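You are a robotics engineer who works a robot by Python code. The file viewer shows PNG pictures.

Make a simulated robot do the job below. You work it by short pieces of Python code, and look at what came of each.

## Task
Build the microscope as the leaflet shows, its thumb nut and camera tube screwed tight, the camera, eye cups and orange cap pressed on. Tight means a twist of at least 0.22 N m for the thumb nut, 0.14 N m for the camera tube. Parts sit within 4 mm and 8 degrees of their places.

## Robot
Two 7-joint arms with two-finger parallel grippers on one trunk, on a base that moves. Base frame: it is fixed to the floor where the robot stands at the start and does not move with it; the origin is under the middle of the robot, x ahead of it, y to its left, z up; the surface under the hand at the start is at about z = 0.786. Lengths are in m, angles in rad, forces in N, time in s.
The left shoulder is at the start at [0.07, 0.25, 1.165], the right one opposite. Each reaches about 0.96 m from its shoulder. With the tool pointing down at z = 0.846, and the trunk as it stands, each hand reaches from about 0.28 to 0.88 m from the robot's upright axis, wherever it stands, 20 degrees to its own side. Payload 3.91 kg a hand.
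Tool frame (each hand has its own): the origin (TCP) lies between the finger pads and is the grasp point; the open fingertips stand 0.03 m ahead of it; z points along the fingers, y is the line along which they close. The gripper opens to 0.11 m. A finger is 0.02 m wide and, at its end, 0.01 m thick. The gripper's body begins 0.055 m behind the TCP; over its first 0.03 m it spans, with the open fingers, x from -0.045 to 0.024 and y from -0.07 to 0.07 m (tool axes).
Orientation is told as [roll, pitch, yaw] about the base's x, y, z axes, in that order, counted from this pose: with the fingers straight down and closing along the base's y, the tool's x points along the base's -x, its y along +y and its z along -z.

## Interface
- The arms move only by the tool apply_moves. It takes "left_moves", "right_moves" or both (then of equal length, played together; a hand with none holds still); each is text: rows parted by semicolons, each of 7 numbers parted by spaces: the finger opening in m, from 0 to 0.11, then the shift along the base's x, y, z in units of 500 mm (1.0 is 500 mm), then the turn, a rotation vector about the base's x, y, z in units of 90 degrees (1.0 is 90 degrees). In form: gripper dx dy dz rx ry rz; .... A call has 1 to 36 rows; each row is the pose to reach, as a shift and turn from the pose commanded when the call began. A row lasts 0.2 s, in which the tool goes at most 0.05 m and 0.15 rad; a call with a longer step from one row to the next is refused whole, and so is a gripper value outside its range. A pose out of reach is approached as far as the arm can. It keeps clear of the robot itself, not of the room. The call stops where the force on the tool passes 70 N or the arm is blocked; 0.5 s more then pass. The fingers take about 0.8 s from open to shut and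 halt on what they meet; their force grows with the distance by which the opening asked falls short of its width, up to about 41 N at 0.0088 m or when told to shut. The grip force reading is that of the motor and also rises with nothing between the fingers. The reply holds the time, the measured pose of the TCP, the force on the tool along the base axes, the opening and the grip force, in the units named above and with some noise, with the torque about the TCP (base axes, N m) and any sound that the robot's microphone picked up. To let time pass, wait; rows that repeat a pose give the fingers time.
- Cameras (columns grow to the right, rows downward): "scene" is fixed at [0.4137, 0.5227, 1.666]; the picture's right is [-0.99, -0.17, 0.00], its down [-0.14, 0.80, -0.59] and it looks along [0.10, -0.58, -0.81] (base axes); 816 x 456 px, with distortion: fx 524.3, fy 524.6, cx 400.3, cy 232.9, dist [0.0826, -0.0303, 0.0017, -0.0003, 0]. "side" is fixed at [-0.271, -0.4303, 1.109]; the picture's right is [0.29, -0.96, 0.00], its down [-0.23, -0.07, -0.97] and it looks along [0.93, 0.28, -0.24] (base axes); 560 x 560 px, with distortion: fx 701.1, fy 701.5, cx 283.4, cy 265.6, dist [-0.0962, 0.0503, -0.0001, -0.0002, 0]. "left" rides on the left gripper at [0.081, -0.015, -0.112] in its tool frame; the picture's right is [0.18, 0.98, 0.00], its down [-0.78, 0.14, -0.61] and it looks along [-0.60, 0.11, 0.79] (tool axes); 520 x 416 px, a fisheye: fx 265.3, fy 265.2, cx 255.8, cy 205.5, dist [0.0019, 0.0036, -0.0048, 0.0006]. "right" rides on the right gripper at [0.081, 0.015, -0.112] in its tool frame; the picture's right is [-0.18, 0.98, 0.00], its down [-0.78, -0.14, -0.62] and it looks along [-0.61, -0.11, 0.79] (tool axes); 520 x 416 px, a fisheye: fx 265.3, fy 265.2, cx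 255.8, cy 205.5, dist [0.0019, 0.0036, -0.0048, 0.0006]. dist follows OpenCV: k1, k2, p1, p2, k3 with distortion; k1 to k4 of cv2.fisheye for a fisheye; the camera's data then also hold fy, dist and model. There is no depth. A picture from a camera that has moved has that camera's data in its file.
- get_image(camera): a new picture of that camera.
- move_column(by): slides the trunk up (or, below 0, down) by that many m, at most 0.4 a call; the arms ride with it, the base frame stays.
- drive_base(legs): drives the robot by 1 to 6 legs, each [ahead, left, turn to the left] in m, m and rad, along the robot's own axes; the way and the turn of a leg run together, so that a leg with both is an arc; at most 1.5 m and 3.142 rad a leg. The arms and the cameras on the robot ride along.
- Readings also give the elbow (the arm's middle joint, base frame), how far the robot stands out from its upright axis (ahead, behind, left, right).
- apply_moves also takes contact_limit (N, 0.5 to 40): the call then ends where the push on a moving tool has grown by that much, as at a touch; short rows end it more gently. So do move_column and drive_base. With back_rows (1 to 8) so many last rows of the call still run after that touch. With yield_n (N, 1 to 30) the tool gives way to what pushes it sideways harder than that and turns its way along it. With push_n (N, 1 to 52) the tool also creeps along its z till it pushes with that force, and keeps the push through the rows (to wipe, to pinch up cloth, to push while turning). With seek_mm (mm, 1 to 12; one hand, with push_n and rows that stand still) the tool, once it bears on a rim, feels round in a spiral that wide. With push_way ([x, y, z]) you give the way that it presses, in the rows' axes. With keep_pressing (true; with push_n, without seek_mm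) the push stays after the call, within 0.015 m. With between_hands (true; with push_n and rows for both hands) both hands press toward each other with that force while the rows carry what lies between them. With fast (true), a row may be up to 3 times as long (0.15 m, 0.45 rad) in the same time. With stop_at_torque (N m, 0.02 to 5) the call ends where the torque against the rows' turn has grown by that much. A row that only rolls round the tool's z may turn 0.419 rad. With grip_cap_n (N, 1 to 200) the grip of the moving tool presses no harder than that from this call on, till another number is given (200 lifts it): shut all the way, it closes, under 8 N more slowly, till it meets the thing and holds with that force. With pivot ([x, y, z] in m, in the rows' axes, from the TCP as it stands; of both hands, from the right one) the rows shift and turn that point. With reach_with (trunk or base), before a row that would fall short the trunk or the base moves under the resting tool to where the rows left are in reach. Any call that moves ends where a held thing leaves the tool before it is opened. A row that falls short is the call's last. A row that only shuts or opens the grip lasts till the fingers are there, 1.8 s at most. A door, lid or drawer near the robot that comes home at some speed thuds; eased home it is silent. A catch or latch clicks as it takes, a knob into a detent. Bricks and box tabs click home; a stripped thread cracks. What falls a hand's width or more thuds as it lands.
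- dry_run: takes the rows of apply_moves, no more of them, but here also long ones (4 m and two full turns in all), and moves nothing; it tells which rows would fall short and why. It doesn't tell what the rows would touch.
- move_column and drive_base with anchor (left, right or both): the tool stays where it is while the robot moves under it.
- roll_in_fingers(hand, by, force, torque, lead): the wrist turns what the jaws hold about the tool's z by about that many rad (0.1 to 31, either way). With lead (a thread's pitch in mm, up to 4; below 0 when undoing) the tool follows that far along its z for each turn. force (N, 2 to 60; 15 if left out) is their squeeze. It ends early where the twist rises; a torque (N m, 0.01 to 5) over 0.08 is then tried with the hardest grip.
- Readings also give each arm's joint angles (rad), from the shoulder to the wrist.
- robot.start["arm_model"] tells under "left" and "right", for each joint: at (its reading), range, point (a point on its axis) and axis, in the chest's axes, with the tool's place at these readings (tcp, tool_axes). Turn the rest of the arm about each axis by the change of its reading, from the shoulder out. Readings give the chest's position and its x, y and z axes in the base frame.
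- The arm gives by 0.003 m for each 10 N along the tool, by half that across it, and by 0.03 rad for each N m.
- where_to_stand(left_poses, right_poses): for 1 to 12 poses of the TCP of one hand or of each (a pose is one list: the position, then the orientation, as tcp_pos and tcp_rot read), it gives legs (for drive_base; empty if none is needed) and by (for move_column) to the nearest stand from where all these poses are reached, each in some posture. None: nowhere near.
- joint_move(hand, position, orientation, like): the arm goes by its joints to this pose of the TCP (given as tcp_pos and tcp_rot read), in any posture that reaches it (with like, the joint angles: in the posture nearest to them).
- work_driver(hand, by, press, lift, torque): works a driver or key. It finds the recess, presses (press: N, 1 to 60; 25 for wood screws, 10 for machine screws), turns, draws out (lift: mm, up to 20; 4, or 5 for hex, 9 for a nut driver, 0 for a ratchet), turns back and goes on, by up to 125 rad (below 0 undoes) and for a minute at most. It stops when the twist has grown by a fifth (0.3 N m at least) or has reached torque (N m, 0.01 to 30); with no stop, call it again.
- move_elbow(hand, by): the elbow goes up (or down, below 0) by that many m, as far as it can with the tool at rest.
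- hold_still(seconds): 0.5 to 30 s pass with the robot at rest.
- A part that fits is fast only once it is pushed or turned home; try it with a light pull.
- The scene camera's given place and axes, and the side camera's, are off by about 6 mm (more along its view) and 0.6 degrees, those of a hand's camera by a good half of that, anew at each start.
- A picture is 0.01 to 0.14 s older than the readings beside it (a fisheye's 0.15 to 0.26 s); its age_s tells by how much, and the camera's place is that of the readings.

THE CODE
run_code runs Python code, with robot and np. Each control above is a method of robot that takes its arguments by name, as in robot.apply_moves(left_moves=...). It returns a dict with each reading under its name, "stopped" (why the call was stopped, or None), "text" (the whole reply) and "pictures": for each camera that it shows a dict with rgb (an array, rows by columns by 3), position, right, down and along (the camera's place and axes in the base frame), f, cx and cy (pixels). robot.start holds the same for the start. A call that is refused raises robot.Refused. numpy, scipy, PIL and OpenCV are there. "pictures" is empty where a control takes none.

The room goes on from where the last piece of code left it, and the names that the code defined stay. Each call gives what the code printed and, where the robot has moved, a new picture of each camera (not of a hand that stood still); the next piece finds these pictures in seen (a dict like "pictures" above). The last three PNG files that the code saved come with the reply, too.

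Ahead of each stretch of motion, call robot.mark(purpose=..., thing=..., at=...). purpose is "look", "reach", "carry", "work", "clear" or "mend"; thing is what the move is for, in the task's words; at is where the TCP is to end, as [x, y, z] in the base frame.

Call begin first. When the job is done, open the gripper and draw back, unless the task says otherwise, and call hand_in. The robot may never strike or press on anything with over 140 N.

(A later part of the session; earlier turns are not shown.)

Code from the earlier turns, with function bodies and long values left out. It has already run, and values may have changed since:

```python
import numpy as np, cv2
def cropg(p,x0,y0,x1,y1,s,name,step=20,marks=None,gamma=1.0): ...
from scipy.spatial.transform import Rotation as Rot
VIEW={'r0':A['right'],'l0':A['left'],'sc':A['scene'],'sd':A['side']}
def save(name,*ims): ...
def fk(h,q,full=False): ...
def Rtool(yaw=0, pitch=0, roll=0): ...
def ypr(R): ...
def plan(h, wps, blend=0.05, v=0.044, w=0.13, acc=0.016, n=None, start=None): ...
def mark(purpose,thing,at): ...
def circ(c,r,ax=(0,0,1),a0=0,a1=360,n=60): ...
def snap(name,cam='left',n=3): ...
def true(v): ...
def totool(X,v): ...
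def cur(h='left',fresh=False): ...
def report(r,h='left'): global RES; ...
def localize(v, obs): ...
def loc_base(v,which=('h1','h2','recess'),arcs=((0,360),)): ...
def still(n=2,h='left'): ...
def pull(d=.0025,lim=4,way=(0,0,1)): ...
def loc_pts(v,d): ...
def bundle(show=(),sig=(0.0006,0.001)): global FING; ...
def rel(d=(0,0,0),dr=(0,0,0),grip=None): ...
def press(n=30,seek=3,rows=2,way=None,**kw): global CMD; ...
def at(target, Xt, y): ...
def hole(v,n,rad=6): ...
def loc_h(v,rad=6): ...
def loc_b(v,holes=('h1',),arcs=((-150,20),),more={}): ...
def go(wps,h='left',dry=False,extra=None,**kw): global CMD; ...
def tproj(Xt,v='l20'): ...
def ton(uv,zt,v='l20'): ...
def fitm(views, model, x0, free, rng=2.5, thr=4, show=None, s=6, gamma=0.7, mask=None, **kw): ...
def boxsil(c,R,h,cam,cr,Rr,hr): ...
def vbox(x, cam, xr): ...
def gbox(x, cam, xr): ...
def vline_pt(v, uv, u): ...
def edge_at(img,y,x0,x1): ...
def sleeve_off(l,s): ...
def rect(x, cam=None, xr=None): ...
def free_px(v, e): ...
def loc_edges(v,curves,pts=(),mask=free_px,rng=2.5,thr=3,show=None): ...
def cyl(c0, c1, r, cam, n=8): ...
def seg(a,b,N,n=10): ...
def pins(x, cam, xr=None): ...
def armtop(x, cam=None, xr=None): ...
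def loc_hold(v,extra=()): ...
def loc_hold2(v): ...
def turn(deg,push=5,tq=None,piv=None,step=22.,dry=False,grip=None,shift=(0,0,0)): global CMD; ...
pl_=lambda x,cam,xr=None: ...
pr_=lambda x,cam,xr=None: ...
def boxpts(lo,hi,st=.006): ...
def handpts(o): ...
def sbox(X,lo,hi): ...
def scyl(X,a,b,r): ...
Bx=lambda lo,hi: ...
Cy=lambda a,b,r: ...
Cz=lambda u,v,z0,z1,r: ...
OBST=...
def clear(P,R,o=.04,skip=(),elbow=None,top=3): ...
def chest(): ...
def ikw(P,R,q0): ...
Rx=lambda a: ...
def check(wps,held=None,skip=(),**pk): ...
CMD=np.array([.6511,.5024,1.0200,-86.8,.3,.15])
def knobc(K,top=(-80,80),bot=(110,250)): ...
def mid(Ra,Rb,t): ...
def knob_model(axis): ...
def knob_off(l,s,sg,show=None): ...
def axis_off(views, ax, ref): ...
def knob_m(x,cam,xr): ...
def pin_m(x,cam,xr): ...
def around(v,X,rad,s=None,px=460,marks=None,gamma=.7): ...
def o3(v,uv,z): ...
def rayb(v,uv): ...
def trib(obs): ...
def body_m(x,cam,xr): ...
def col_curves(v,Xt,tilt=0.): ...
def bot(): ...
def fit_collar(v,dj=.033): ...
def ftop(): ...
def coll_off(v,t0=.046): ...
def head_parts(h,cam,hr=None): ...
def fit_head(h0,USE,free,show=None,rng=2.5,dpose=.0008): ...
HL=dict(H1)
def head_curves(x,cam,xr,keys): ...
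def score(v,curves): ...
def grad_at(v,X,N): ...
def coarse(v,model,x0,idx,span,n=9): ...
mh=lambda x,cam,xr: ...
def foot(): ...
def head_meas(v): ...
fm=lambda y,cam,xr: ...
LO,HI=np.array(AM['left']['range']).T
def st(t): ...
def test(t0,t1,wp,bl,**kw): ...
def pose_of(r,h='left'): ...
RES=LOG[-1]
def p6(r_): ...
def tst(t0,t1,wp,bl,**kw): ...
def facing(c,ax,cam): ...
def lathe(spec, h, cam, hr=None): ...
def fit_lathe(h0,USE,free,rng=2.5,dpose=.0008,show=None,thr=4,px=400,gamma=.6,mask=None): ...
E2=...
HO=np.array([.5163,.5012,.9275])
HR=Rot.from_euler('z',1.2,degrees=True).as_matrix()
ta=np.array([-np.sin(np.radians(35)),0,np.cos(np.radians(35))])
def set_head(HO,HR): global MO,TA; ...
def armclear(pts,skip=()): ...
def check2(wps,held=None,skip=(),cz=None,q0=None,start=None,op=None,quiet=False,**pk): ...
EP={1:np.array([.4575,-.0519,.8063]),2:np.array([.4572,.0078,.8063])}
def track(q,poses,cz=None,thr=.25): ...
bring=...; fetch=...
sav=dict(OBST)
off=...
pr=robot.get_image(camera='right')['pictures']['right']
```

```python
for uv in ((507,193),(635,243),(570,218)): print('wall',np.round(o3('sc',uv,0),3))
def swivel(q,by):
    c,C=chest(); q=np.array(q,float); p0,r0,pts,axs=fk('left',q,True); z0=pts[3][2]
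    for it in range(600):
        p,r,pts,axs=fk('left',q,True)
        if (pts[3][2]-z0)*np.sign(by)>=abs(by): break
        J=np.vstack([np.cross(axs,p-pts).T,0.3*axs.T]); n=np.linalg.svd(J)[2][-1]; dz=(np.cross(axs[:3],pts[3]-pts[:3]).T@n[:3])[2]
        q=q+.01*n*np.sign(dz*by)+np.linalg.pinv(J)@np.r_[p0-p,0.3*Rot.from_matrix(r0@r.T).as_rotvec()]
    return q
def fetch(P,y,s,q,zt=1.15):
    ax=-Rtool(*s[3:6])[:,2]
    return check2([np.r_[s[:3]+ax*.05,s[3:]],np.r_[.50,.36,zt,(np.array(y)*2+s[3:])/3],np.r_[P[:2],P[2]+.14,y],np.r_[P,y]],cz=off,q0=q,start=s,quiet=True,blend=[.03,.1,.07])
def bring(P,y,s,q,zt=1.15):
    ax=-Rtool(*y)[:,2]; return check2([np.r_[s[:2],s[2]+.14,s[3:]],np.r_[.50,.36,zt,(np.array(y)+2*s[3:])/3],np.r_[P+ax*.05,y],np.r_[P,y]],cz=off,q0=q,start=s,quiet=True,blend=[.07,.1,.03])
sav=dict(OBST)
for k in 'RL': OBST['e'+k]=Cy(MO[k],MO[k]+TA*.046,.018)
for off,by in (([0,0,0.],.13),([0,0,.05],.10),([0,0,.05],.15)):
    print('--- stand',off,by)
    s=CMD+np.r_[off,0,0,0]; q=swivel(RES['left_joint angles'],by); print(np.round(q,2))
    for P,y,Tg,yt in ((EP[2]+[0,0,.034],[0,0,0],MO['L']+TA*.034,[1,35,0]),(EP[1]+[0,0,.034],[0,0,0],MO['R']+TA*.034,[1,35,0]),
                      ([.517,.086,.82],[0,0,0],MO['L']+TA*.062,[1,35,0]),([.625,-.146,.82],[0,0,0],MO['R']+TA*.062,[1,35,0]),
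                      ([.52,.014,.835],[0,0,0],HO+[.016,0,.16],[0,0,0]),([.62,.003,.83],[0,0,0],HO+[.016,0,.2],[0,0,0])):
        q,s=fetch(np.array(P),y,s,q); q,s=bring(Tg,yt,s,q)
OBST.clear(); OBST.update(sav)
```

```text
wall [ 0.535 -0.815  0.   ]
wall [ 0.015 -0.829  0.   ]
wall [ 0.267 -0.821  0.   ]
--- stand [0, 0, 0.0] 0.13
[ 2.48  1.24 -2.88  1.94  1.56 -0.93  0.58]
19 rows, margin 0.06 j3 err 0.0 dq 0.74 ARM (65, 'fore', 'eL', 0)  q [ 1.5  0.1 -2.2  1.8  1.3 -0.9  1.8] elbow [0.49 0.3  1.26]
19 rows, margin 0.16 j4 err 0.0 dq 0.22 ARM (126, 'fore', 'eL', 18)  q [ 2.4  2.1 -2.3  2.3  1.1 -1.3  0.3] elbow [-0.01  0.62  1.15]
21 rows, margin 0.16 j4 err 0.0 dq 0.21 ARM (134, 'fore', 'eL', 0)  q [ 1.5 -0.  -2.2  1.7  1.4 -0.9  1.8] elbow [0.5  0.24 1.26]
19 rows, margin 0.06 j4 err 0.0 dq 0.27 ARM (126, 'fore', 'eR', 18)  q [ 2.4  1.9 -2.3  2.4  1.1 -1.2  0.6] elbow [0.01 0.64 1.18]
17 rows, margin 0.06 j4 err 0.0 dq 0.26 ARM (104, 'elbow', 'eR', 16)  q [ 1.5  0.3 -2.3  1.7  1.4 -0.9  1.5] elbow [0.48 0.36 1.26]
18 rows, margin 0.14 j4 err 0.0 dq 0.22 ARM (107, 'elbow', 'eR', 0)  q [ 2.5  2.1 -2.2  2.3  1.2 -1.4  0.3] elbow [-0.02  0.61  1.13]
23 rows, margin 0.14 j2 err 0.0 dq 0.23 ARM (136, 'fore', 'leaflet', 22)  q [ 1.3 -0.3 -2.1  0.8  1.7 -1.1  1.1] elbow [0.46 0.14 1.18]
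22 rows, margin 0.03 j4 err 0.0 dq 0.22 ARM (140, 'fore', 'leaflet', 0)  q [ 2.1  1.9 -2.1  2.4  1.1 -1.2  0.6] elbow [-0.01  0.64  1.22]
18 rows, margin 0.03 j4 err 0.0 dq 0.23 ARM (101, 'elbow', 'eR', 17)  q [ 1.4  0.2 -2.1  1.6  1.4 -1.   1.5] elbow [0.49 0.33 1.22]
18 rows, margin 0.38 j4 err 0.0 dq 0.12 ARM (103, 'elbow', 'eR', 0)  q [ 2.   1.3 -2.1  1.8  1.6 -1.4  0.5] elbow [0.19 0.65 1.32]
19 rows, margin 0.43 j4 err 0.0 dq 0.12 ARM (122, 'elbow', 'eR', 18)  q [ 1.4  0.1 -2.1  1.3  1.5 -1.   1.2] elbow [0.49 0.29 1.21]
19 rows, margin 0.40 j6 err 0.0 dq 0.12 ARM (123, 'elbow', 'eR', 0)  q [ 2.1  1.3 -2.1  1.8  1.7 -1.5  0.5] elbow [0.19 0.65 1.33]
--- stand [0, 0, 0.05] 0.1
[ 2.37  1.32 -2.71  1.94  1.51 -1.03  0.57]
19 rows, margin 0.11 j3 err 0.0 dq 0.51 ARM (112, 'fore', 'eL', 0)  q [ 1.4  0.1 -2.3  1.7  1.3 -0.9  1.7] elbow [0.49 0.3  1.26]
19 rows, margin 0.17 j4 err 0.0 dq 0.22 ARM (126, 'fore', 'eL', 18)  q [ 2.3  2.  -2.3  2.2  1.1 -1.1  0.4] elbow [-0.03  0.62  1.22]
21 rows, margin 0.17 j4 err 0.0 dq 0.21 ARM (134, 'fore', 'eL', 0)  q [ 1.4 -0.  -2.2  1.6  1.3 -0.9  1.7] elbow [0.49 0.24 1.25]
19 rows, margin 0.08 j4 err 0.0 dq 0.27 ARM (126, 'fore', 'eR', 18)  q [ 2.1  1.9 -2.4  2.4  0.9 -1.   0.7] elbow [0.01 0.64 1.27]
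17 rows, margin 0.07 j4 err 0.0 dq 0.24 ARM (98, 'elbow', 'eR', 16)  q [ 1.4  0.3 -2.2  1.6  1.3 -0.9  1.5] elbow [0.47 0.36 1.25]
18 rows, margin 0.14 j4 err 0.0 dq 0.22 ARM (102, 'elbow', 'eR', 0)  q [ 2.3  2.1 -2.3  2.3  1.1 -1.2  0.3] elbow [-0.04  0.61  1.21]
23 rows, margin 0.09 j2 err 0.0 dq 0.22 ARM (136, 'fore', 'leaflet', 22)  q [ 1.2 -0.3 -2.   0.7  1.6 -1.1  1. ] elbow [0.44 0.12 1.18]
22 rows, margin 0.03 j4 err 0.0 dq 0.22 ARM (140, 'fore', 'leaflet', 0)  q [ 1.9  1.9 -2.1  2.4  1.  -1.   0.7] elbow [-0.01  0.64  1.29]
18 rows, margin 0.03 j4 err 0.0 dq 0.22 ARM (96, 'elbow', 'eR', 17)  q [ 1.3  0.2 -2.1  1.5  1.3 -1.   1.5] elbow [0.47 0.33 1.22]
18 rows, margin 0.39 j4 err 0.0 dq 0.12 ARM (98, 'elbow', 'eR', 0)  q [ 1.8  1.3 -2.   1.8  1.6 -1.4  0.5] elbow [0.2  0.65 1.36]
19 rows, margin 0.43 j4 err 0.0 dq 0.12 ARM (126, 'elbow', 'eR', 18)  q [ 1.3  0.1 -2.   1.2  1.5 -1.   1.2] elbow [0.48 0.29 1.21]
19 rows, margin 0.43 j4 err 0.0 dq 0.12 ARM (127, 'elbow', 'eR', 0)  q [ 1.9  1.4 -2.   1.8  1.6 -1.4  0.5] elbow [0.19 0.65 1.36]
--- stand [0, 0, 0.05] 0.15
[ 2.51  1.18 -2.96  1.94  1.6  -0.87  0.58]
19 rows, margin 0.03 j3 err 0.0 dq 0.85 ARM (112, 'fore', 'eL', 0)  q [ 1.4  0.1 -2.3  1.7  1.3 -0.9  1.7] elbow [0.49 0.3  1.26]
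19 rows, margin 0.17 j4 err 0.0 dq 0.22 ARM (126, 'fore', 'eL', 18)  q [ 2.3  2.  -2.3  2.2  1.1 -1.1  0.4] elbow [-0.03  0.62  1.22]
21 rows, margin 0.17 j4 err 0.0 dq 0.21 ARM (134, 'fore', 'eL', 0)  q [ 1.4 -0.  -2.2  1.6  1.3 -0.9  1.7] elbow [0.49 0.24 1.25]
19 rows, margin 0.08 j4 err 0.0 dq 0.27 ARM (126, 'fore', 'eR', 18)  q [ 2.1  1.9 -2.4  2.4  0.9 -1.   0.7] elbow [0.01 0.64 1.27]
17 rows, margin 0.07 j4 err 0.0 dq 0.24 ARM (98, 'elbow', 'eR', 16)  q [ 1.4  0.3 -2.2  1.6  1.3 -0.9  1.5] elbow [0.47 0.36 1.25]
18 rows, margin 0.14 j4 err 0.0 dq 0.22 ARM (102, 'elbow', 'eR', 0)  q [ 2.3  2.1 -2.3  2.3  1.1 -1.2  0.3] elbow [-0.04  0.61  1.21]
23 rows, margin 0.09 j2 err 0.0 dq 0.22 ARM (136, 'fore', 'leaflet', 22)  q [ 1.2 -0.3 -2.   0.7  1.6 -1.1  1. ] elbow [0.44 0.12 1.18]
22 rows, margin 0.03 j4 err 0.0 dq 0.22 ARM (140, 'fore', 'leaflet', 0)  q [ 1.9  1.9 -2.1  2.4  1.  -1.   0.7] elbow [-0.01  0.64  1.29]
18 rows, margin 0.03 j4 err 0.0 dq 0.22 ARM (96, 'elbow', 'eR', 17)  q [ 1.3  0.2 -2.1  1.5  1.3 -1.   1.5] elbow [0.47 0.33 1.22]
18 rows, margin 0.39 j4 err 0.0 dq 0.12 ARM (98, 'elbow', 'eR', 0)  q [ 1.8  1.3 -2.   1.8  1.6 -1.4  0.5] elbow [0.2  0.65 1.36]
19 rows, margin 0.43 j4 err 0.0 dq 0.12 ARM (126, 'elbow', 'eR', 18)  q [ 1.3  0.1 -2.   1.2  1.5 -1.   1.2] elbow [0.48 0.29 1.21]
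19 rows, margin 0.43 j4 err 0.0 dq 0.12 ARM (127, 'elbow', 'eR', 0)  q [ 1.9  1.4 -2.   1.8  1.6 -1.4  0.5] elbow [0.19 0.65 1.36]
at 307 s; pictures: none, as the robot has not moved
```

```python
sav=dict(OBST)
for k in 'RL': OBST['e'+k]=Cy(MO[k],MO[k]+TA*.046,.018)
def fetch(P,y,s,q,zt=1.15):
    ax=-Rtool(*s[3:6])[:,2]
    return check2([np.r_[s[:3]+ax*.04,s[3:]],np.r_[.50,.38,zt,(np.array(y)*2+s[3:])/3],np.r_[P[:2],P[2]+.14,y],np.r_[P,y]],cz=off,q0=q,start=s,quiet=True,blend=[.03,.1,.07])
def bring(P,y,s,q,zt=1.15):
    ax=-Rtool(*y)[:,2]; return check2([np.r_[s[:2],s[2]+.14,s[3:]],np.r_[.50,.38,zt,(np.array(y)+2*s[3:])/3],np.r_[P+ax*.04,y],np.r_[P,y]],cz=off,q0=q,start=s,quiet=True,blend=[.07,.1,.03])
for off,by in (([0,0,0.],.06),([0,0,0.],.08)):
    print('--- stand',off,by)
    s=CMD+np.r_[off,0,0,0]; q=swivel(RES['left_joint angles'],by); print(np.round(q,2))
    for P,y,Tg,yt in ((EP[2]+[0,0,.034],[0,-10,0],MO['R']+TA*.034,[1,25,0]),(EP[1]+[0,0,.034],[0,-10,0],MO['L']+TA*.034,[1,25,0]),
                      ([.517,.086,.82],[0,-10,0],MO['R']+TA*.062,[1,25,0]),([.625,-.146,.82],[0,0,0],MO['L']+TA*.062,[1,35,0]),
                      ([.52,.014,.835],[0,0,0],HO+[.016,0,.16],[0,0,0]),([.62,.003,.83],[0,0,0],HO+[.016,0,.2],[0,0,0])):
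        q,s=fetch(np.array(P),y,s,q); q,s=bring(Tg,yt,s,q)
OBST.clear(); OBST.update(sav)
```

```text
--- stand [0, 0, 0.0] 0.06
[ 2.05  1.41 -2.31  1.94  1.44 -1.14  0.56]
19 rows, margin 0.26 j3 err 0.0 dq 0.11 ARM (64, 'fore', 'eL', 0)  q [ 1.5  0.1 -2.2  1.7  1.6 -0.9  1.5] elbow [0.49 0.3  1.25]
18 rows, margin 0.15 j4 err 0.0 dq 0.21 ARM (124, 'fore', 'eR', 17)  q [ 2.3  1.8 -2.3  2.3  1.2 -1.3  0.6] elbow [0.04 0.65 1.23]
19 rows, margin 0.15 j4 err 0.0 dq 0.22 ARM (132, 'fore', 'eR', 0)  q [ 1.5 -0.  -2.2  1.6  1.7 -0.9  1.5] elbow [0.49 0.25 1.25]
20 rows, margin 0.26 j4 err 0.0 dq 0.21 ARM (124, 'fore', 'eL', 19)  q [ 2.4  1.9 -2.3  2.2  1.2 -1.4  0.4] elbow [0.01 0.64 1.19]
18 rows, margin 0.25 j3 err 0.0 dq 0.20 ARM (105, 'elbow', 'eR', 17)  q [ 1.5  0.3 -2.3  1.6  1.7 -0.9  1.3] elbow [0.48 0.36 1.25]
17 rows, margin 0.12 j4 err 0.0 dq 0.24 ARM (108, 'elbow', 'eR', 0)  q [ 2.4  1.9 -2.3  2.4  1.2 -1.5  0.6] elbow [0.03 0.64 1.2 ]
22 rows, margin 0.12 j4 err 0.0 dq 0.24 ARM (136, 'fore', 'leaflet', 21)  q [ 1.3 -0.3 -2.1  0.8  1.7 -1.1  1.1] elbow [0.46 0.14 1.18]
23 rows, margin 0.15 j2 err 0.0 dq 0.19 ARM (140, 'fore', 'leaflet', 0)  q [ 2.1  2.  -2.   2.3  1.2 -1.2  0.4] elbow [-0.03  0.63  1.2 ]
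19 rows, margin 0.15 j4 err 0.0 dq 0.19 ARM (102, 'elbow', 'eR', 18)  q [ 1.4  0.2 -2.1  1.6  1.4 -1.   1.5] elbow [0.49 0.33 1.22]
18 rows, margin 0.39 j4 err 0.0 dq 0.12 ARM (105, 'elbow', 'eR', 0)  q [ 2.   1.3 -2.1  1.8  1.6 -1.4  0.5] elbow [0.19 0.65 1.32]
19 rows, margin 0.44 j4 err 0.0 dq 0.12 ARM (123, 'elbow', 'eR', 18)  q [ 1.4  0.1 -2.1  1.3  1.5 -1.   1.2] elbow [0.49 0.29 1.21]
19 rows, margin 0.41 j6 err 0.0 dq 0.12 ARM (124, 'elbow', 'eR', 0)  q [ 2.1  1.3 -2.1  1.8  1.7 -1.5  0.5] elbow [0.19 0.65 1.33]
--- stand [0, 0, 0.0] 0.08
[ 2.25  1.37 -2.55  1.94  1.47 -1.09  0.57]
19 rows, margin 0.16 j3 err 0.0 dq 0.30 ARM (64, 'fore', 'eL', 0)  q [ 1.5  0.1 -2.2  1.7  1.6 -0.9  1.5] elbow [0.49 0.3  1.25]
18 rows, margin 0.15 j4 err 0.0 dq 0.22 ARM (124, 'fore', 'eR', 17)  q [ 2.3  1.8 -2.3  2.3  1.2 -1.3  0.6] elbow [0.04 0.65 1.22]
19 rows, margin 0.15 j4 err 0.0 dq 0.23 ARM (132, 'fore', 'eR', 0)  q [ 1.5 -0.  -2.2  1.6  1.7 -0.9  1.5] elbow [0.5  0.24 1.25]
20 rows, margin 0.25 j3 err 0.0 dq 0.22 ARM (124, 'fore', 'eL', 19)  q [ 2.4  1.9 -2.3  2.2  1.2 -1.4  0.4] elbow [0.02 0.64 1.18]
18 rows, margin 0.24 j3 err 0.0 dq 0.21 ARM (105, 'elbow', 'eR', 17)  q [ 1.5  0.3 -2.3  1.6  1.7 -0.9  1.3] elbow [0.48 0.36 1.25]
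17 rows, margin 0.12 j4 err 0.0 dq 0.24 ARM (108, 'elbow', 'eR', 0)  q [ 2.4  1.9 -2.3  2.4  1.2 -1.5  0.6] elbow [0.03 0.64 1.2 ]
22 rows, margin 0.12 j4 err 0.0 dq 0.24 ARM (136, 'fore', 'leaflet', 21)  q [ 1.3 -0.3 -2.1  0.8  1.7 -1.1  1.1] elbow [0.46 0.14 1.18]
23 rows, margin 0.15 j2 err 0.0 dq 0.19 ARM (140, 'fore', 'leaflet', 0)  q [ 2.1  2.  -2.   2.3  1.2 -1.2  0.4] elbow [-0.03  0.63  1.2 ]
19 rows, margin 0.15 j4 err 0.0 dq 0.19 ARM (102, 'elbow', 'eR', 18)  q [ 1.4  0.2 -2.1  1.6  1.4 -1.   1.5] elbow [0.49 0.33 1.22]
18 rows, margin 0.39 j4 err 0.0 dq 0.12 ARM (105, 'elbow', 'eR', 0)  q [ 2.   1.3 -2.1  1.8  1.6 -1.4  0.5] elbow [0.19 0.65 1.32]
19 rows, margin 0.44 j4 err 0.0 dq 0.12 ARM (123, 'elbow', 'eR', 18)  q [ 1.4  0.1 -2.1  1.3  1.5 -1.   1.2] elbow [0.49 0.29 1.21]
19 rows, margin 0.41 j6 err 0.0 dq 0.12 ARM (124, 'elbow', 'eR', 0)  q [ 2.1  1.3 -2.1  1.8  1.7 -1.5  0.5] elbow [0.19 0.65 1.33]
at 307 s; pictures: none, as the robot has not moved
```

```python
mark('clear','microscope head',CMD[:3]+[0,0,.08])
r=go([rel([0,-.0005,0],grip=.074)],n=1)
snap('l75',n=5); snap('sd35','side',n=6)
x75=head_meas('l75')
keep=CMD.copy()
r=report(robot.move_elbow(hand='left',by=.05)); print(np.round((cur()-keep)*[1e3,1e3,1e3,1,1,1],1))
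snap('l76',n=5); x76=head_meas('l76')
save('b.png',cropg(VIEW['sd35'],0,125,90,215,8,None,10,gamma=.6))
```

```text
t 308.0 stop: None | pos [ 527.8  499.  1021.9] ypr [ 1.64 10.01  0.11] F [-0.6  0.4  0.3] M [-0.01  0.02  0.02] open 0.0737 0.1 
   q [0.916, 1.433, -1.065, 1.944, 1.347, -1.314, 0.531] elbow [0.16 0.65 1.25] chest z 1.2878
   lag [ 0.4 -3.6 -0.6  0.2  0.3  0.2]
model [517.05 499.98 926.68   0.03  -0.04   2.63] n 162 med res 0.10
  slip [ 0.65  1.35 -0.53] [ 0.16 -0.07  0.08] rot [ 0.02 -0.02  1.51]
t 309.9 stop: None | pos [ 526.7  499.1 1022. ] ypr [ 1.64 10.    0.08] F [ 0.1  0.4 -0.7] M [-0.03 -0.   -0.02] open 0.0737 0.1 
   q [1.438, 1.447, -1.644, 1.944, 1.386, -1.236, 0.548] elbow [0.16 0.65 1.28] chest z 1.2901
[-0.7 -3.6 -0.5  0.2  0.2  0.2]
model [516.55 500.12 927.8   -0.    -0.12   2.57] n 164 med res 0.14
  slip [1.3  1.56 0.42] [ 0.2  -0.13  0.06] rot [-0.   -0.07  1.47]
at 310 s; pictures: scene, left, side, b.png
```

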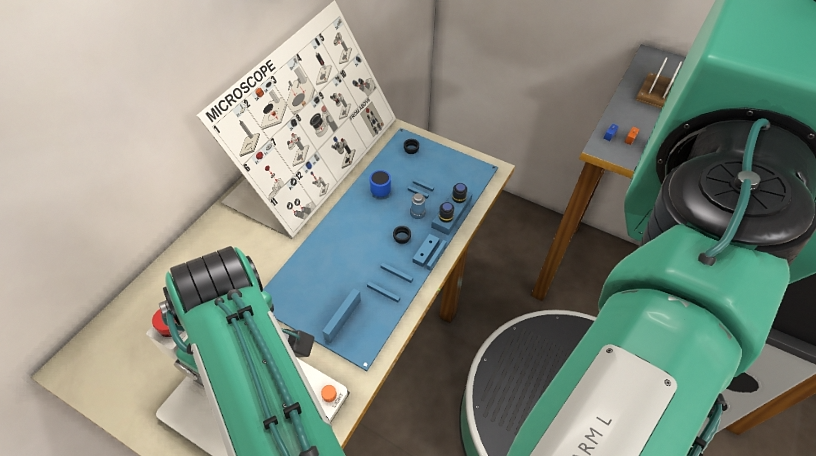

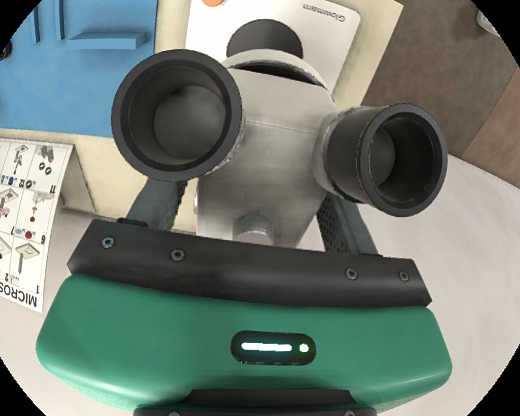

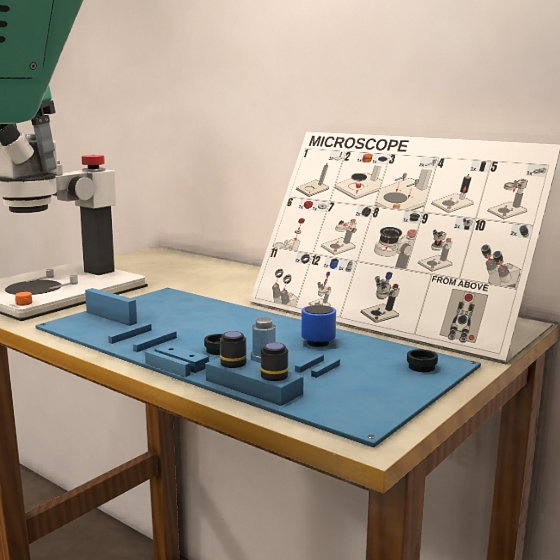

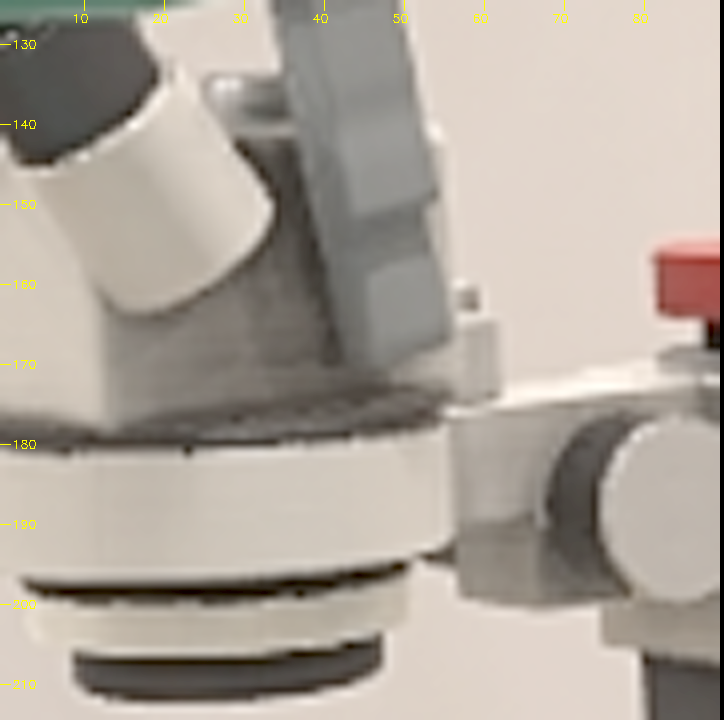

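```python
print(RES['text'])
HO=np.array([.5168,.5003,.9272]); HR=Rot.from_euler('z',1.5,degrees=True).as_matrix(); set_head(HO,HR)
sav=dict(OBST)
for k in 'RL': OBST['e'+k]=Cy(MO[k],MO[k]+TA*.046,.018)
off=[0,0,0.]
s=CMD.copy(); q=np.array(RES['left_joint angles'])
for P,y,Tg,yt in ((EP[2]+[0,0,.034],[0,-10,0],MO['R']+TA*.034,[1,25,0]),(EP[1]+[0,0,.034],[0,-10,0],MO['L']+TA*.034,[1,25,0]),
                      ([.517,.086,.82],[0,-10,0],MO['R']+TA*.062,[1,25,0]),([.625,-.146,.82],[0,0,0],MO['L']+TA*.062,[1,35,0]),
                      ([.52,.014,.835],[0,0,0],HO+[.016,0,.16],[0,0,0]),([.62,.003,.83],[0,0,0],HO+[.016,0,.2],[0,0,0])):
    q,s=fetch(np.array(P),y,s,q); q,s=bring(Tg,yt,s,q)
OBST.clear(); OBST.update(sav)
```

```text
time: 309.9
left_tcp_pos: [0.6683, 0.2816, 1.0211]
left_tcp_rot: [0.001, -0.174, -0.331]
left_force: [0.2, 0.3, -0.7]
left_ft_torque: [-0.03, 0.01, -0.02]
left_opening: 0.0737
left_finger_force: 0.1
left_joint angles: [1.438, 1.447, -1.644, 1.944, 1.386, -1.236, 0.548]
left_elbow: [0.3795, 0.5533, 1.2805]
right_tcp_pos: [0.2395, -0.5253, 1.2505]
right_tcp_rot: [0.001, 0.003, -0.356]
right_force: [-0.8, 0.7, 0.2]
right_ft_torque: [-0.01, 0.01, -0.02]
right_opening: 0.11
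right_finger_force: 0.0
right_joint angles: [1.627, 1.504, -1.14, 2.229, 1.887, -1.946, 0.794]
right_elbow: [-0.0797, -0.6534, 1.3013]
trunk travel left (down, up): [-0.723, 0.217]
robot x, y, heading: [0.033, -0.0072, -0.346]
stands out: [0.536, 0.29, 0.715, 0.722]
chest position: [0.0341, -0.0063, 1.2901]
chest axes: [[0.9403, -0.3405, -0.0023], [0.3405, 0.9403, -0.0001], [0.0022, -0.0007, 1.0]]
19 rows, margin 0.35 j6 err 0.0 dq 0.12 ARM (22, 'elbow', 'eR', 17)  q [ 1.2  0.3 -1.8  1.7  1.3 -1.3  1.5] elbow [0.45 0.36 1.14]
18 rows, margin 0.15 j4 err 0.0 dq 0.17 ARM (22, 'elbow', 'eR', 0)  q [ 1.5  1.7 -1.6  2.3  1.2 -1.1  0.7] elbow [0.04 0.65 1.29]
19 rows, margin 0.16 j4 err 0.0 dq 0.17 ARM (59, 'elbow', 'eR', 11)  q [ 1.2  0.2 -1.8  1.6  1.3 -1.3  1.5] elbow [0.46 0.3  1.13]
20 rows, margin 0.26 j4 err 0.0 dq 0.16 ARM (58, 'elbow', 'eR', 6)  q [ 1.6  1.8 -1.6  2.2  1.3 -1.1  0.5] elbow [0.01 0.65 1.29]
18 rows, margin 0.26 j4 err 0.0 dq 0.15 ARM (-24, 'elbow', 'eR', 17)  q [ 1.2  0.4 -1.8  1.6  1.3 -1.3  1.2] elbow [0.43 0.41 1.14]
17 rows, margin 0.12 j4 err 0.0 dq 0.18 ARM (-23, 'elbow', 'eR', 0)  q [ 1.6  1.8 -1.6  2.4  1.3 -1.2  0.6] elbow [0.03 0.65 1.29]
22 rows, margin 0.12 j4 err 0.0 dq 0.18 ARM (70, 'elbow', 'eR', 11)  q [ 1.1 -0.2 -1.7  0.8  1.3 -1.3  1.1] elbow [0.45 0.16 1.13]
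23 rows, margin 0.16 j4 err 0.0 dq 0.17 ARM (66, 'elbow', 'eR', 8)  q [ 1.6  2.  -1.6  2.3  1.3 -1.   0.5] elbow [-0.04  0.63  1.29]
19 rows, margin 0.16 j4 err 0.0 dq 0.17 ARM (17, 'elbow', 'eR', 17)  q [ 1.2  0.3 -1.8  1.6  1.1 -1.3  1.4] elbow [0.45 0.36 1.13]
18 rows, margin 0.34 j6 err 0.0 dq 0.12 ARM (17, 'elbow', 'eR', 0)  q [ 1.5  1.4 -1.5  1.8  1.5 -1.6  0.5] elbow [0.19 0.65 1.28]
19 rows, margin 0.34 j6 err 0.0 dq 0.12 ARM (49, 'elbow', 'eR', 12)  q [ 1.2  0.2 -1.7  1.3  1.2 -1.3  1.2] elbow [0.46 0.32 1.14]
19 rows, margin 0.29 j6 err 0.0 dq 0.12 ARM (49, 'elbow', 'eR', 5)  q [ 1.6  1.4 -1.5  1.8  1.6 -1.6  0.5] elbow [0.19 0.65 1.29]
at 310 s; pictures: none, as the robot has not moved
```

```python
r=report(robot.move_elbow(hand='left',by=.05)); print(np.round((cur()-keep)*[1e3,1e3,1e3,1,1,1],1))
sav=dict(OBST)
for k in 'RL': OBST['e'+k]=Cy(MO[k],MO[k]+TA*.046,.018)
s=CMD.copy(); q=np.array(RES['left_joint angles'])
for P,y,Tg,yt in ((EP[2]+[0,0,.034],[0,-10,0],MO['R']+TA*.034,[1,25,0]),(EP[1]+[0,0,.034],[0,-10,0],MO['L']+TA*.034,[1,25,0]),
                      ([.517,.086,.82],[0,-10,0],MO['R']+TA*.062,[1,25,0]),([.625,-.146,.82],[0,0,0],MO['L']+TA*.062,[1,35,0]),
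                      ([.52,.014,.835],[0,0,0],HO+[.016,0,.16],[0,0,0])):
    q,s=fetch(np.array(P),y,s,q); q,s=bring(Tg,yt,s,q)
OBST.clear(); OBST.update(sav)
```

```text
t 311.8 stop: None | pos [ 526.3  499.6 1022. ] ypr [ 1.64 10.12  0.1 ] F [ 0.7 -0.8 -0.3] M [-0.02  0.   -0.05] open 0.0737 0.2 
   q [2.105, 1.398, -2.389, 1.944, 1.445, -1.117, 0.567] elbow [0.17 0.65 1.32] chest z 1.2914
[-1.1 -3.  -0.5  0.2  0.4  0.2]
19 rows, margin 0.23 j3 err 0.0 dq 0.11 ARM (64, 'fore', 'eL', 0)  q [ 1.5  0.1 -2.2  1.7  1.6 -0.9  1.5] elbow [0.49 0.3  1.25]
18 rows, margin 0.15 j4 err 0.0 dq 0.21 ARM (124, 'fore', 'eR', 17)  q [ 2.3  1.8 -2.3  2.3  1.2 -1.3  0.6] elbow [0.04 0.65 1.23]
19 rows, margin 0.16 j4 err 0.0 dq 0.22 ARM (132, 'fore', 'eR', 0)  q [ 1.5 -0.  -2.2  1.6  1.7 -0.9  1.5] elbow [0.49 0.24 1.25]
20 rows, margin 0.26 j4 err 0.0 dq 0.21 ARM (124, 'fore', 'eL', 19)  q [ 2.4  1.9 -2.3  2.2  1.2 -1.4  0.4] elbow [0.01 0.64 1.19]
18 rows, margin 0.24 j3 err 0.0 dq 0.21 ARM (105, 'elbow', 'eR', 17)  q [ 1.5  0.3 -2.3  1.6  1.7 -0.9  1.3] elbow [0.48 0.35 1.25]
17 rows, margin 0.12 j4 err 0.0 dq 0.24 ARM (108, 'elbow', 'eR', 0)  q [ 2.4  1.9 -2.3  2.4  1.2 -1.4  0.6] elbow [0.03 0.64 1.2 ]
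22 rows, margin 0.12 j4 err 0.0 dq 0.24 ARM (136, 'fore', 'leaflet', 21)  q [ 1.3 -0.3 -2.1  0.8  1.7 -1.1  1.1] elbow [0.46 0.14 1.18]
23 rows, margin 0.15 j2 err 0.0 dq 0.19 ARM (140, 'fore', 'leaflet', 0)  q [ 2.1  2.  -2.   2.3  1.2 -1.2  0.4] elbow [-0.03  0.63  1.2 ]
19 rows, margin 0.15 j4 err 0.0 dq 0.19 ARM (102, 'elbow', 'eR', 18)  q [ 1.4  0.2 -2.1  1.6  1.4 -1.   1.5] elbow [0.49 0.33 1.22]
18 rows, margin 0.39 j4 err 0.0 dq 0.12 ARM (104, 'elbow', 'eR', 0)  q [ 2.   1.3 -2.1  1.8  1.6 -1.4  0.5] elbow [0.2  0.64 1.33]
at 312 s; pictures: scene, side
```

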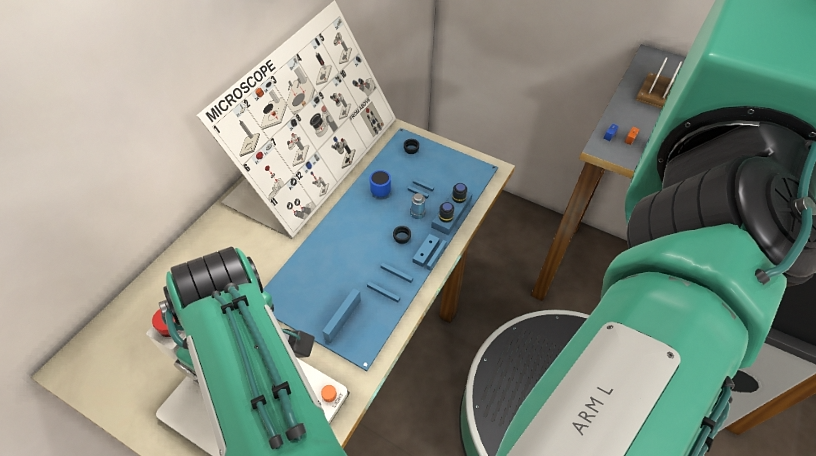

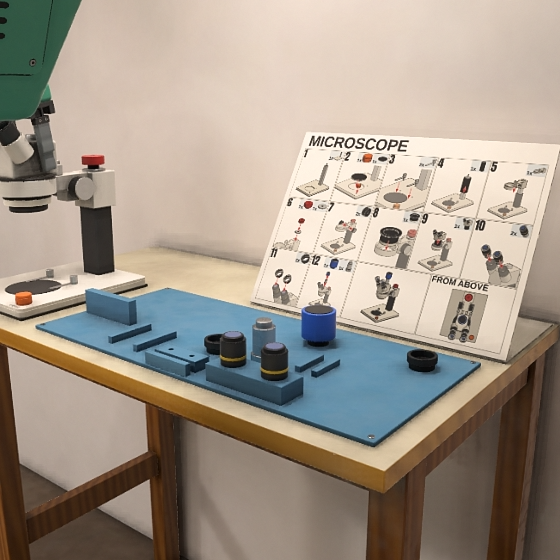

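```python
OBST['ep2']=Cz(*EP[2][:2],.806,.8415,.015); OBST['ep1']=Cz(*EP[1][:2],.806,.8415,.015)
yE=[0,-7,0]; XP=np.array([0,0,.018])
gE=at(EP[2]+[0,0,.0175],XP,yE); print(gE)
wps=[np.r_[CMD[:3]+[0,-.001,.095],CMD[3:],.074],np.r_[.50,.33,1.125,0,2,0,.055],np.r_[gE[:2],.97,yE,.046],np.r_[gE[:2],gE[2]+.012,yE,.044]]
pk=dict(blend=[.025,.1,.08],acc=.012)
check2(wps,**pk); Q=go(wps,dry=True,**pk)
```

```text
[ 0.4594  0.0078  0.8417  0.     -7.      0.    ]
20 rows, margin 0.22 j3 err 0.0 dq 0.11 ARM (94, 'fore', 'tL', 0) [(4, 'finger', 'head', 0), (8, 'finger', 'ep2', 18), (10, 'finger', 'tR', 0), (11, 'finger', 'ep1', 18), (31, 'finger', 'port', 2), (37, 'finger', 'tL', 3)] q [ 1.5  0.2 -2.2  1.8  1.5 -1.   1.6] elbow [0.49 0.31 1.26]
20 rows; every row is in reach
at 312 s; pictures: scene, side
```

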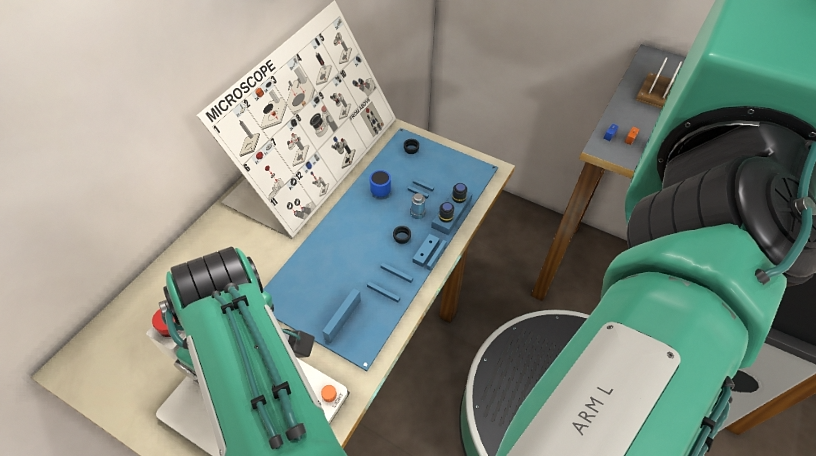

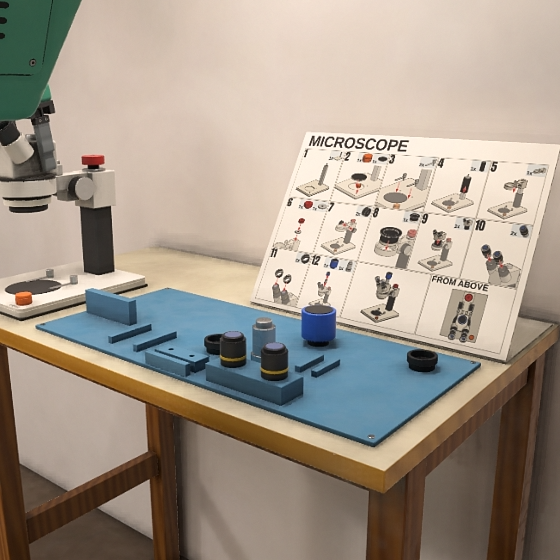

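```python
mark('reach','eyepiece',gE)
r=go(wps,extra=[.044],**pk)
snap('l77',n=4); snap('sc31','scene',n=6); snap('sd36','side',n=6)
EL=dict(E2); EL.update(au=0,av=0)
def ep_meas(v,P0,show=None,spec=None,free=('u','v'),h=None,rng=3.5):
    h=dict(h or EL); h.update(u=P0[0],v=P0[1],z=P0[2])
    return fit_lathe(h,{v:spec or [('n',0,'rb'),('c','zt','rl'),('f','zt','rt',50)]},list(free),rng=rng,dpose=1e-6,show=show,px=600)
e=ep_meas('l77',EP[2],'a.png'); print(true('l77')[0],totool([e['u'],e['v'],e['z']+.0175+.012],'l77'))
```

```text
t 317.1 stop: None | pos [460.7   4.5 851.8] ypr [-0.07 -6.9   0.26] F [ 0.2 -0.8  0.3] M [-0.02  0.    0.02] open 0.0445 0.0 
   q [1.459, 0.187, -2.136, 1.761, 1.459, -1.021, 1.592] elbow [0.49 0.32 1.24] chest z 1.2923
   lag [ 1.3 -3.3 -1.9 -0.1  0.1  0.3]
{'u': 456.77, 'v': 7.28} n 65 med 0.19 
[0.4607 0.0045 0.8518] [0.002  0.0027 0.0164]
at 317 s; pictures: scene, left, side, a.png
```

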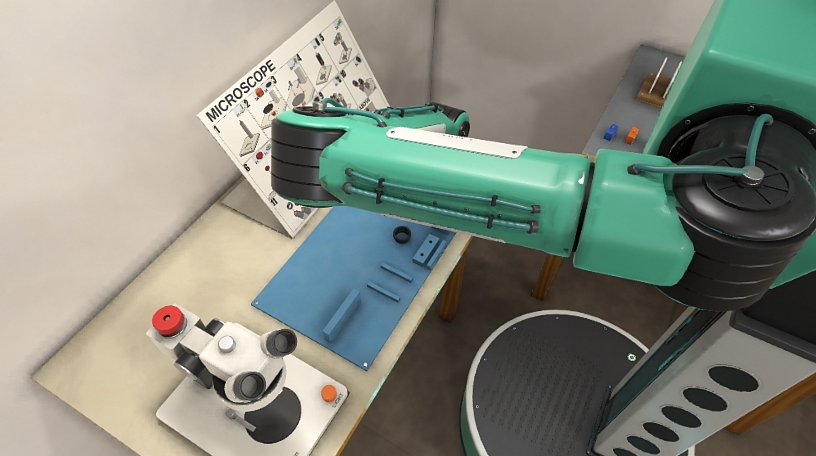

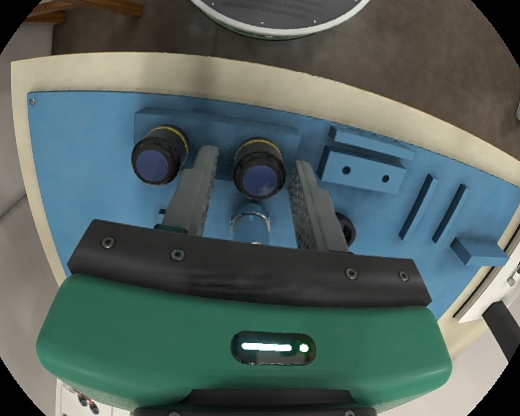

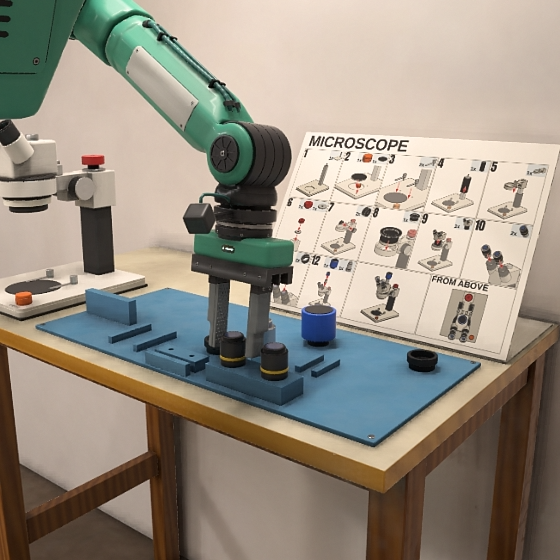

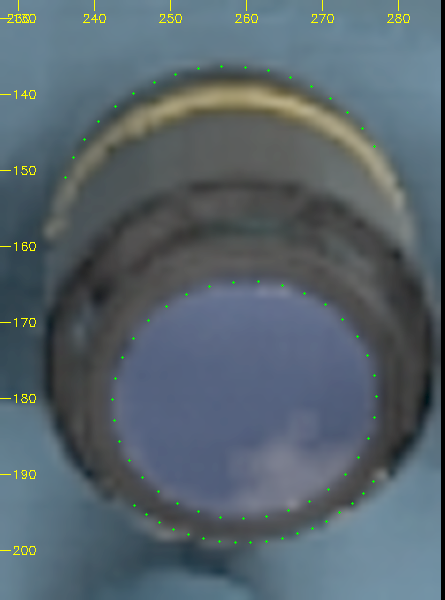

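```python
r=go([rel([-.0015,.0027,-.011],grip=.04)],extra=[0],acc=.008)
snap('l78',n=5)
e=ep_meas('l78',[.4572,.0078,.8063],'a.png',free=('u','v','z'))
P,R=true('l78'); XE=(np.array([e['u'],e['v'],e['z']])-P)@R; AE=np.array([0,0,1.])@R; print(P,XE,AE)
xs=fitm(['sc31'],lambda x,cam,xr:head_curves(x,cam,xr,'moR moL port tsR rear'.split()),np.r_[HO,0,0,.0026],[0,1,5],rng=2,show='b.png',s=8)
```

```text
t 318.2 stop: None | pos [458.7   7.4 842.4] ypr [-0.05 -7.03  0.28] F [-0.7 -2.8  2. ] M [-0.09  0.03 -0.05] open 0.0288 41.0 
   q [1.443, 0.19, -2.145, 1.754, 1.445, -1.012, 1.59] elbow [0.49 0.32 1.23] chest z 1.2923
   lag [ 0.8 -3.1 -0.3 -0.1 -0.   0.3]
{'u': 457.75, 'v': 7.39, 'z': 806.95} n 67 med 0.18 
[0.4587 0.0074 0.8424] [-0.0034 -0.0002  0.0353] [ 0.1221  0.0058 -0.9925]
model [517.19 499.85 927.2    0.     0.     3.19] n 108 med res 0.27
at 318 s; pictures: scene, left, side, a.png, b.png
```

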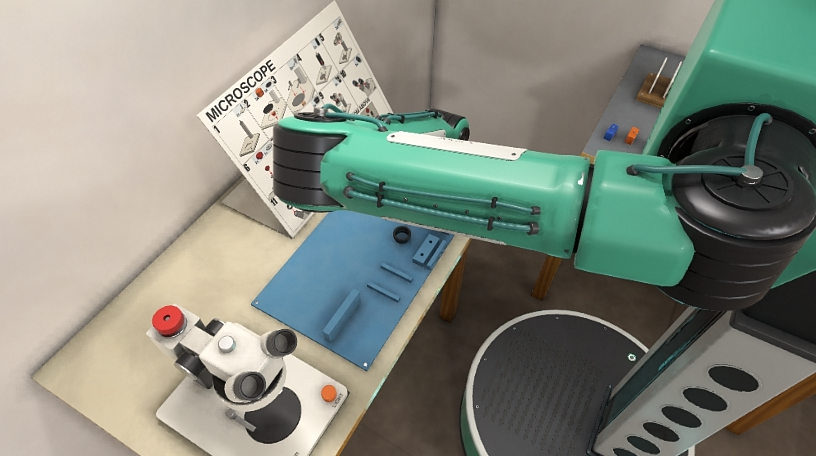

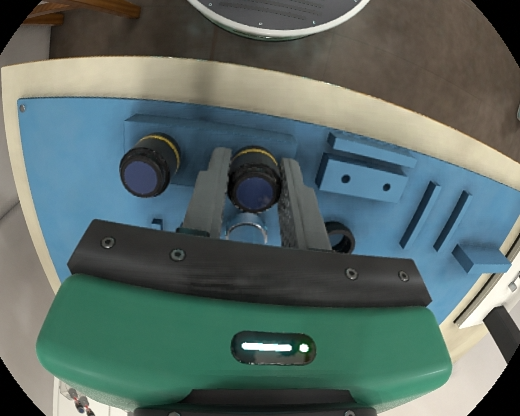

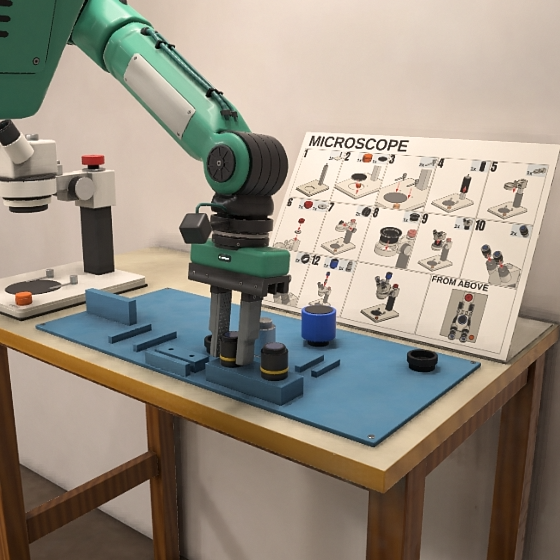

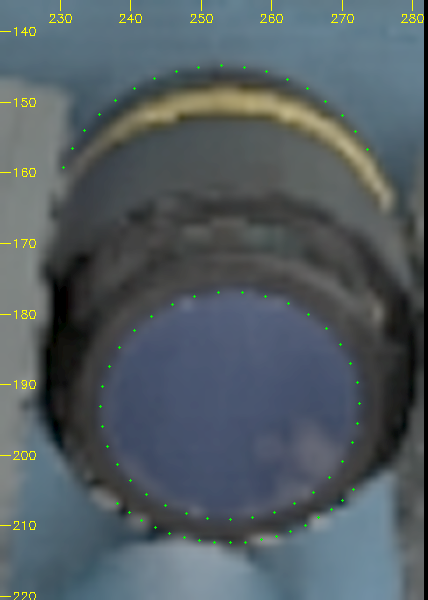

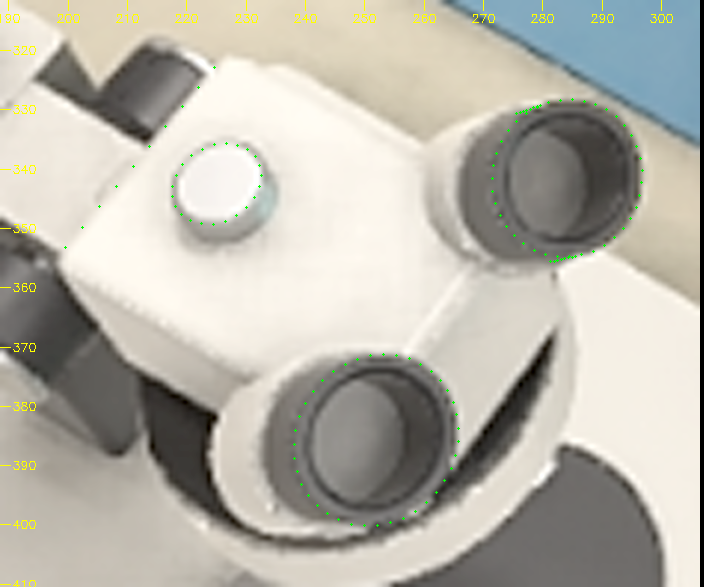

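```python
HO=np.array([.5169,.5001,.9272]); HR=Rot.from_euler('z',1.6,degrees=True).as_matrix(); set_head(HO,HR)
RY35=Rot.from_euler('y',-35,degrees=True).as_matrix()
def lathe_pts(X,A,prof):
    return np.vstack([circ(X+A*z,r_,A,n=14)[0] for z,r_ in prof])
held=lathe_pts(XE,AE,[(-.021,.0118),(-.01,.0118),(0,.015),(.028,.015)])
yT=ypr(HR@RY35@R); print(yT)
tg=at(MO['R']+TA*.026,XE,yT); print(tg)
LAG=np.r_[.0005,-.002,0,0,.2,.3]
wps=[np.r_[CMD[:3]+[0,-.0005,.13],CMD[3:]],np.r_[.455,.34,1.15,0,14,0],np.r_[tg[:3]+TA*.035,yT]-LAG,tg-LAG]
pk=dict(blend=[.075,.1,.02],acc=.011)
check2(wps,held,skip=('ep2','rack'),**pk); Q=go(wps,dry=True,**pk)
```

```text
[ 1.766  27.9855  0.2919]
[ 0.4278  0.4666  1.1143  1.766  27.9855  0.2919]
19 rows, margin 0.07 j4 err 0.0 dq 0.19 ARM (137, 'elbow', 'tR', 0) [(5, 'held', 'tR', 18), (6, 'held', 'table', 0), (16, 'finger', 'ep1', 0), (31, 'finger', 'tR', 18), (31, 'finger', 'table', 0), (32, 'held', 'ep1', 0)] q [ 2.2  1.9 -2.1  2.4  1.2 -1.3  0.6] elbow [0.02 0.64 1.22]
19 rows; every row is in reach
at 318 s; pictures: scene, side
```

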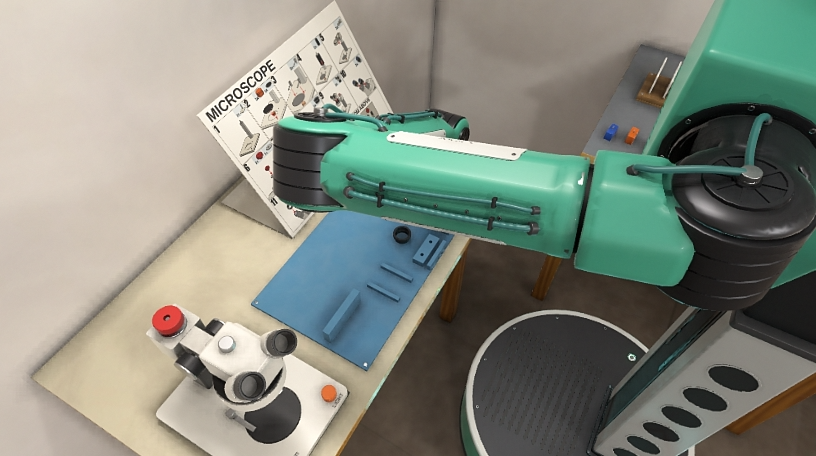

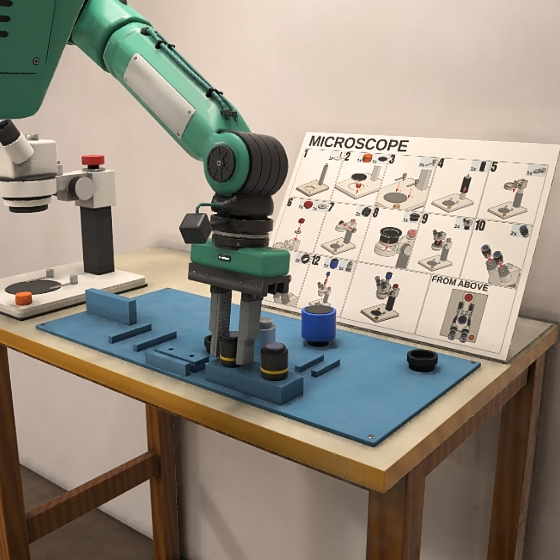

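```python
wps=[np.r_[CMD[:3]+[0,-.0005,.13],CMD[3:]],np.r_[.47,.36,1.15,0,14,0],np.r_[tg[:3]+TA*.028,yT]-LAG,tg-LAG]
check2(wps,held,skip=('ep2','rack'),**pk)
mark('carry','eyepiece',tg[:3]-TA*.026)
r=go(wps,extra=[0,0],**pk)
snap('l79',n=5); snap('sd37','side',n=6); snap('sc32','scene',n=4)
cropg(VIEW['l79'],170,60,400,240,5,'a.png',10,gamma=.6)
```

```text
19 rows, margin 0.09 j4 err 0.0 dq 0.18 ARM (137, 'elbow', 'tR', 0) [(5, 'held', 'tR', 18), (6, 'held', 'table', 0), (16, 'finger', 'ep1', 0), (31, 'finger', 'tR', 18), (31, 'finger', 'table', 0), (32, 'held', 'ep1', 0)] q [ 2.2  1.9 -2.1  2.4  1.2 -1.3  0.6] elbow [0.02 0.64 1.22]
t 323.3 stop: None | pos [ 428.9  466.5 1114.6] ypr [ 1.93 27.79  0.25] F [ 0.5 -0.  -1. ] M [ 0.03  0.   -0.01] open 0.0288 41.6 
   q [2.234, 1.868, -2.147, 2.405, 1.216, -1.351, 0.613] elbow [0.02 0.64 1.22] chest z 1.2901
   lag [ 1.5 -2.1  0.3  0.2  0.   0.3]
at 323 s; pictures: scene, left, side, a.png
```

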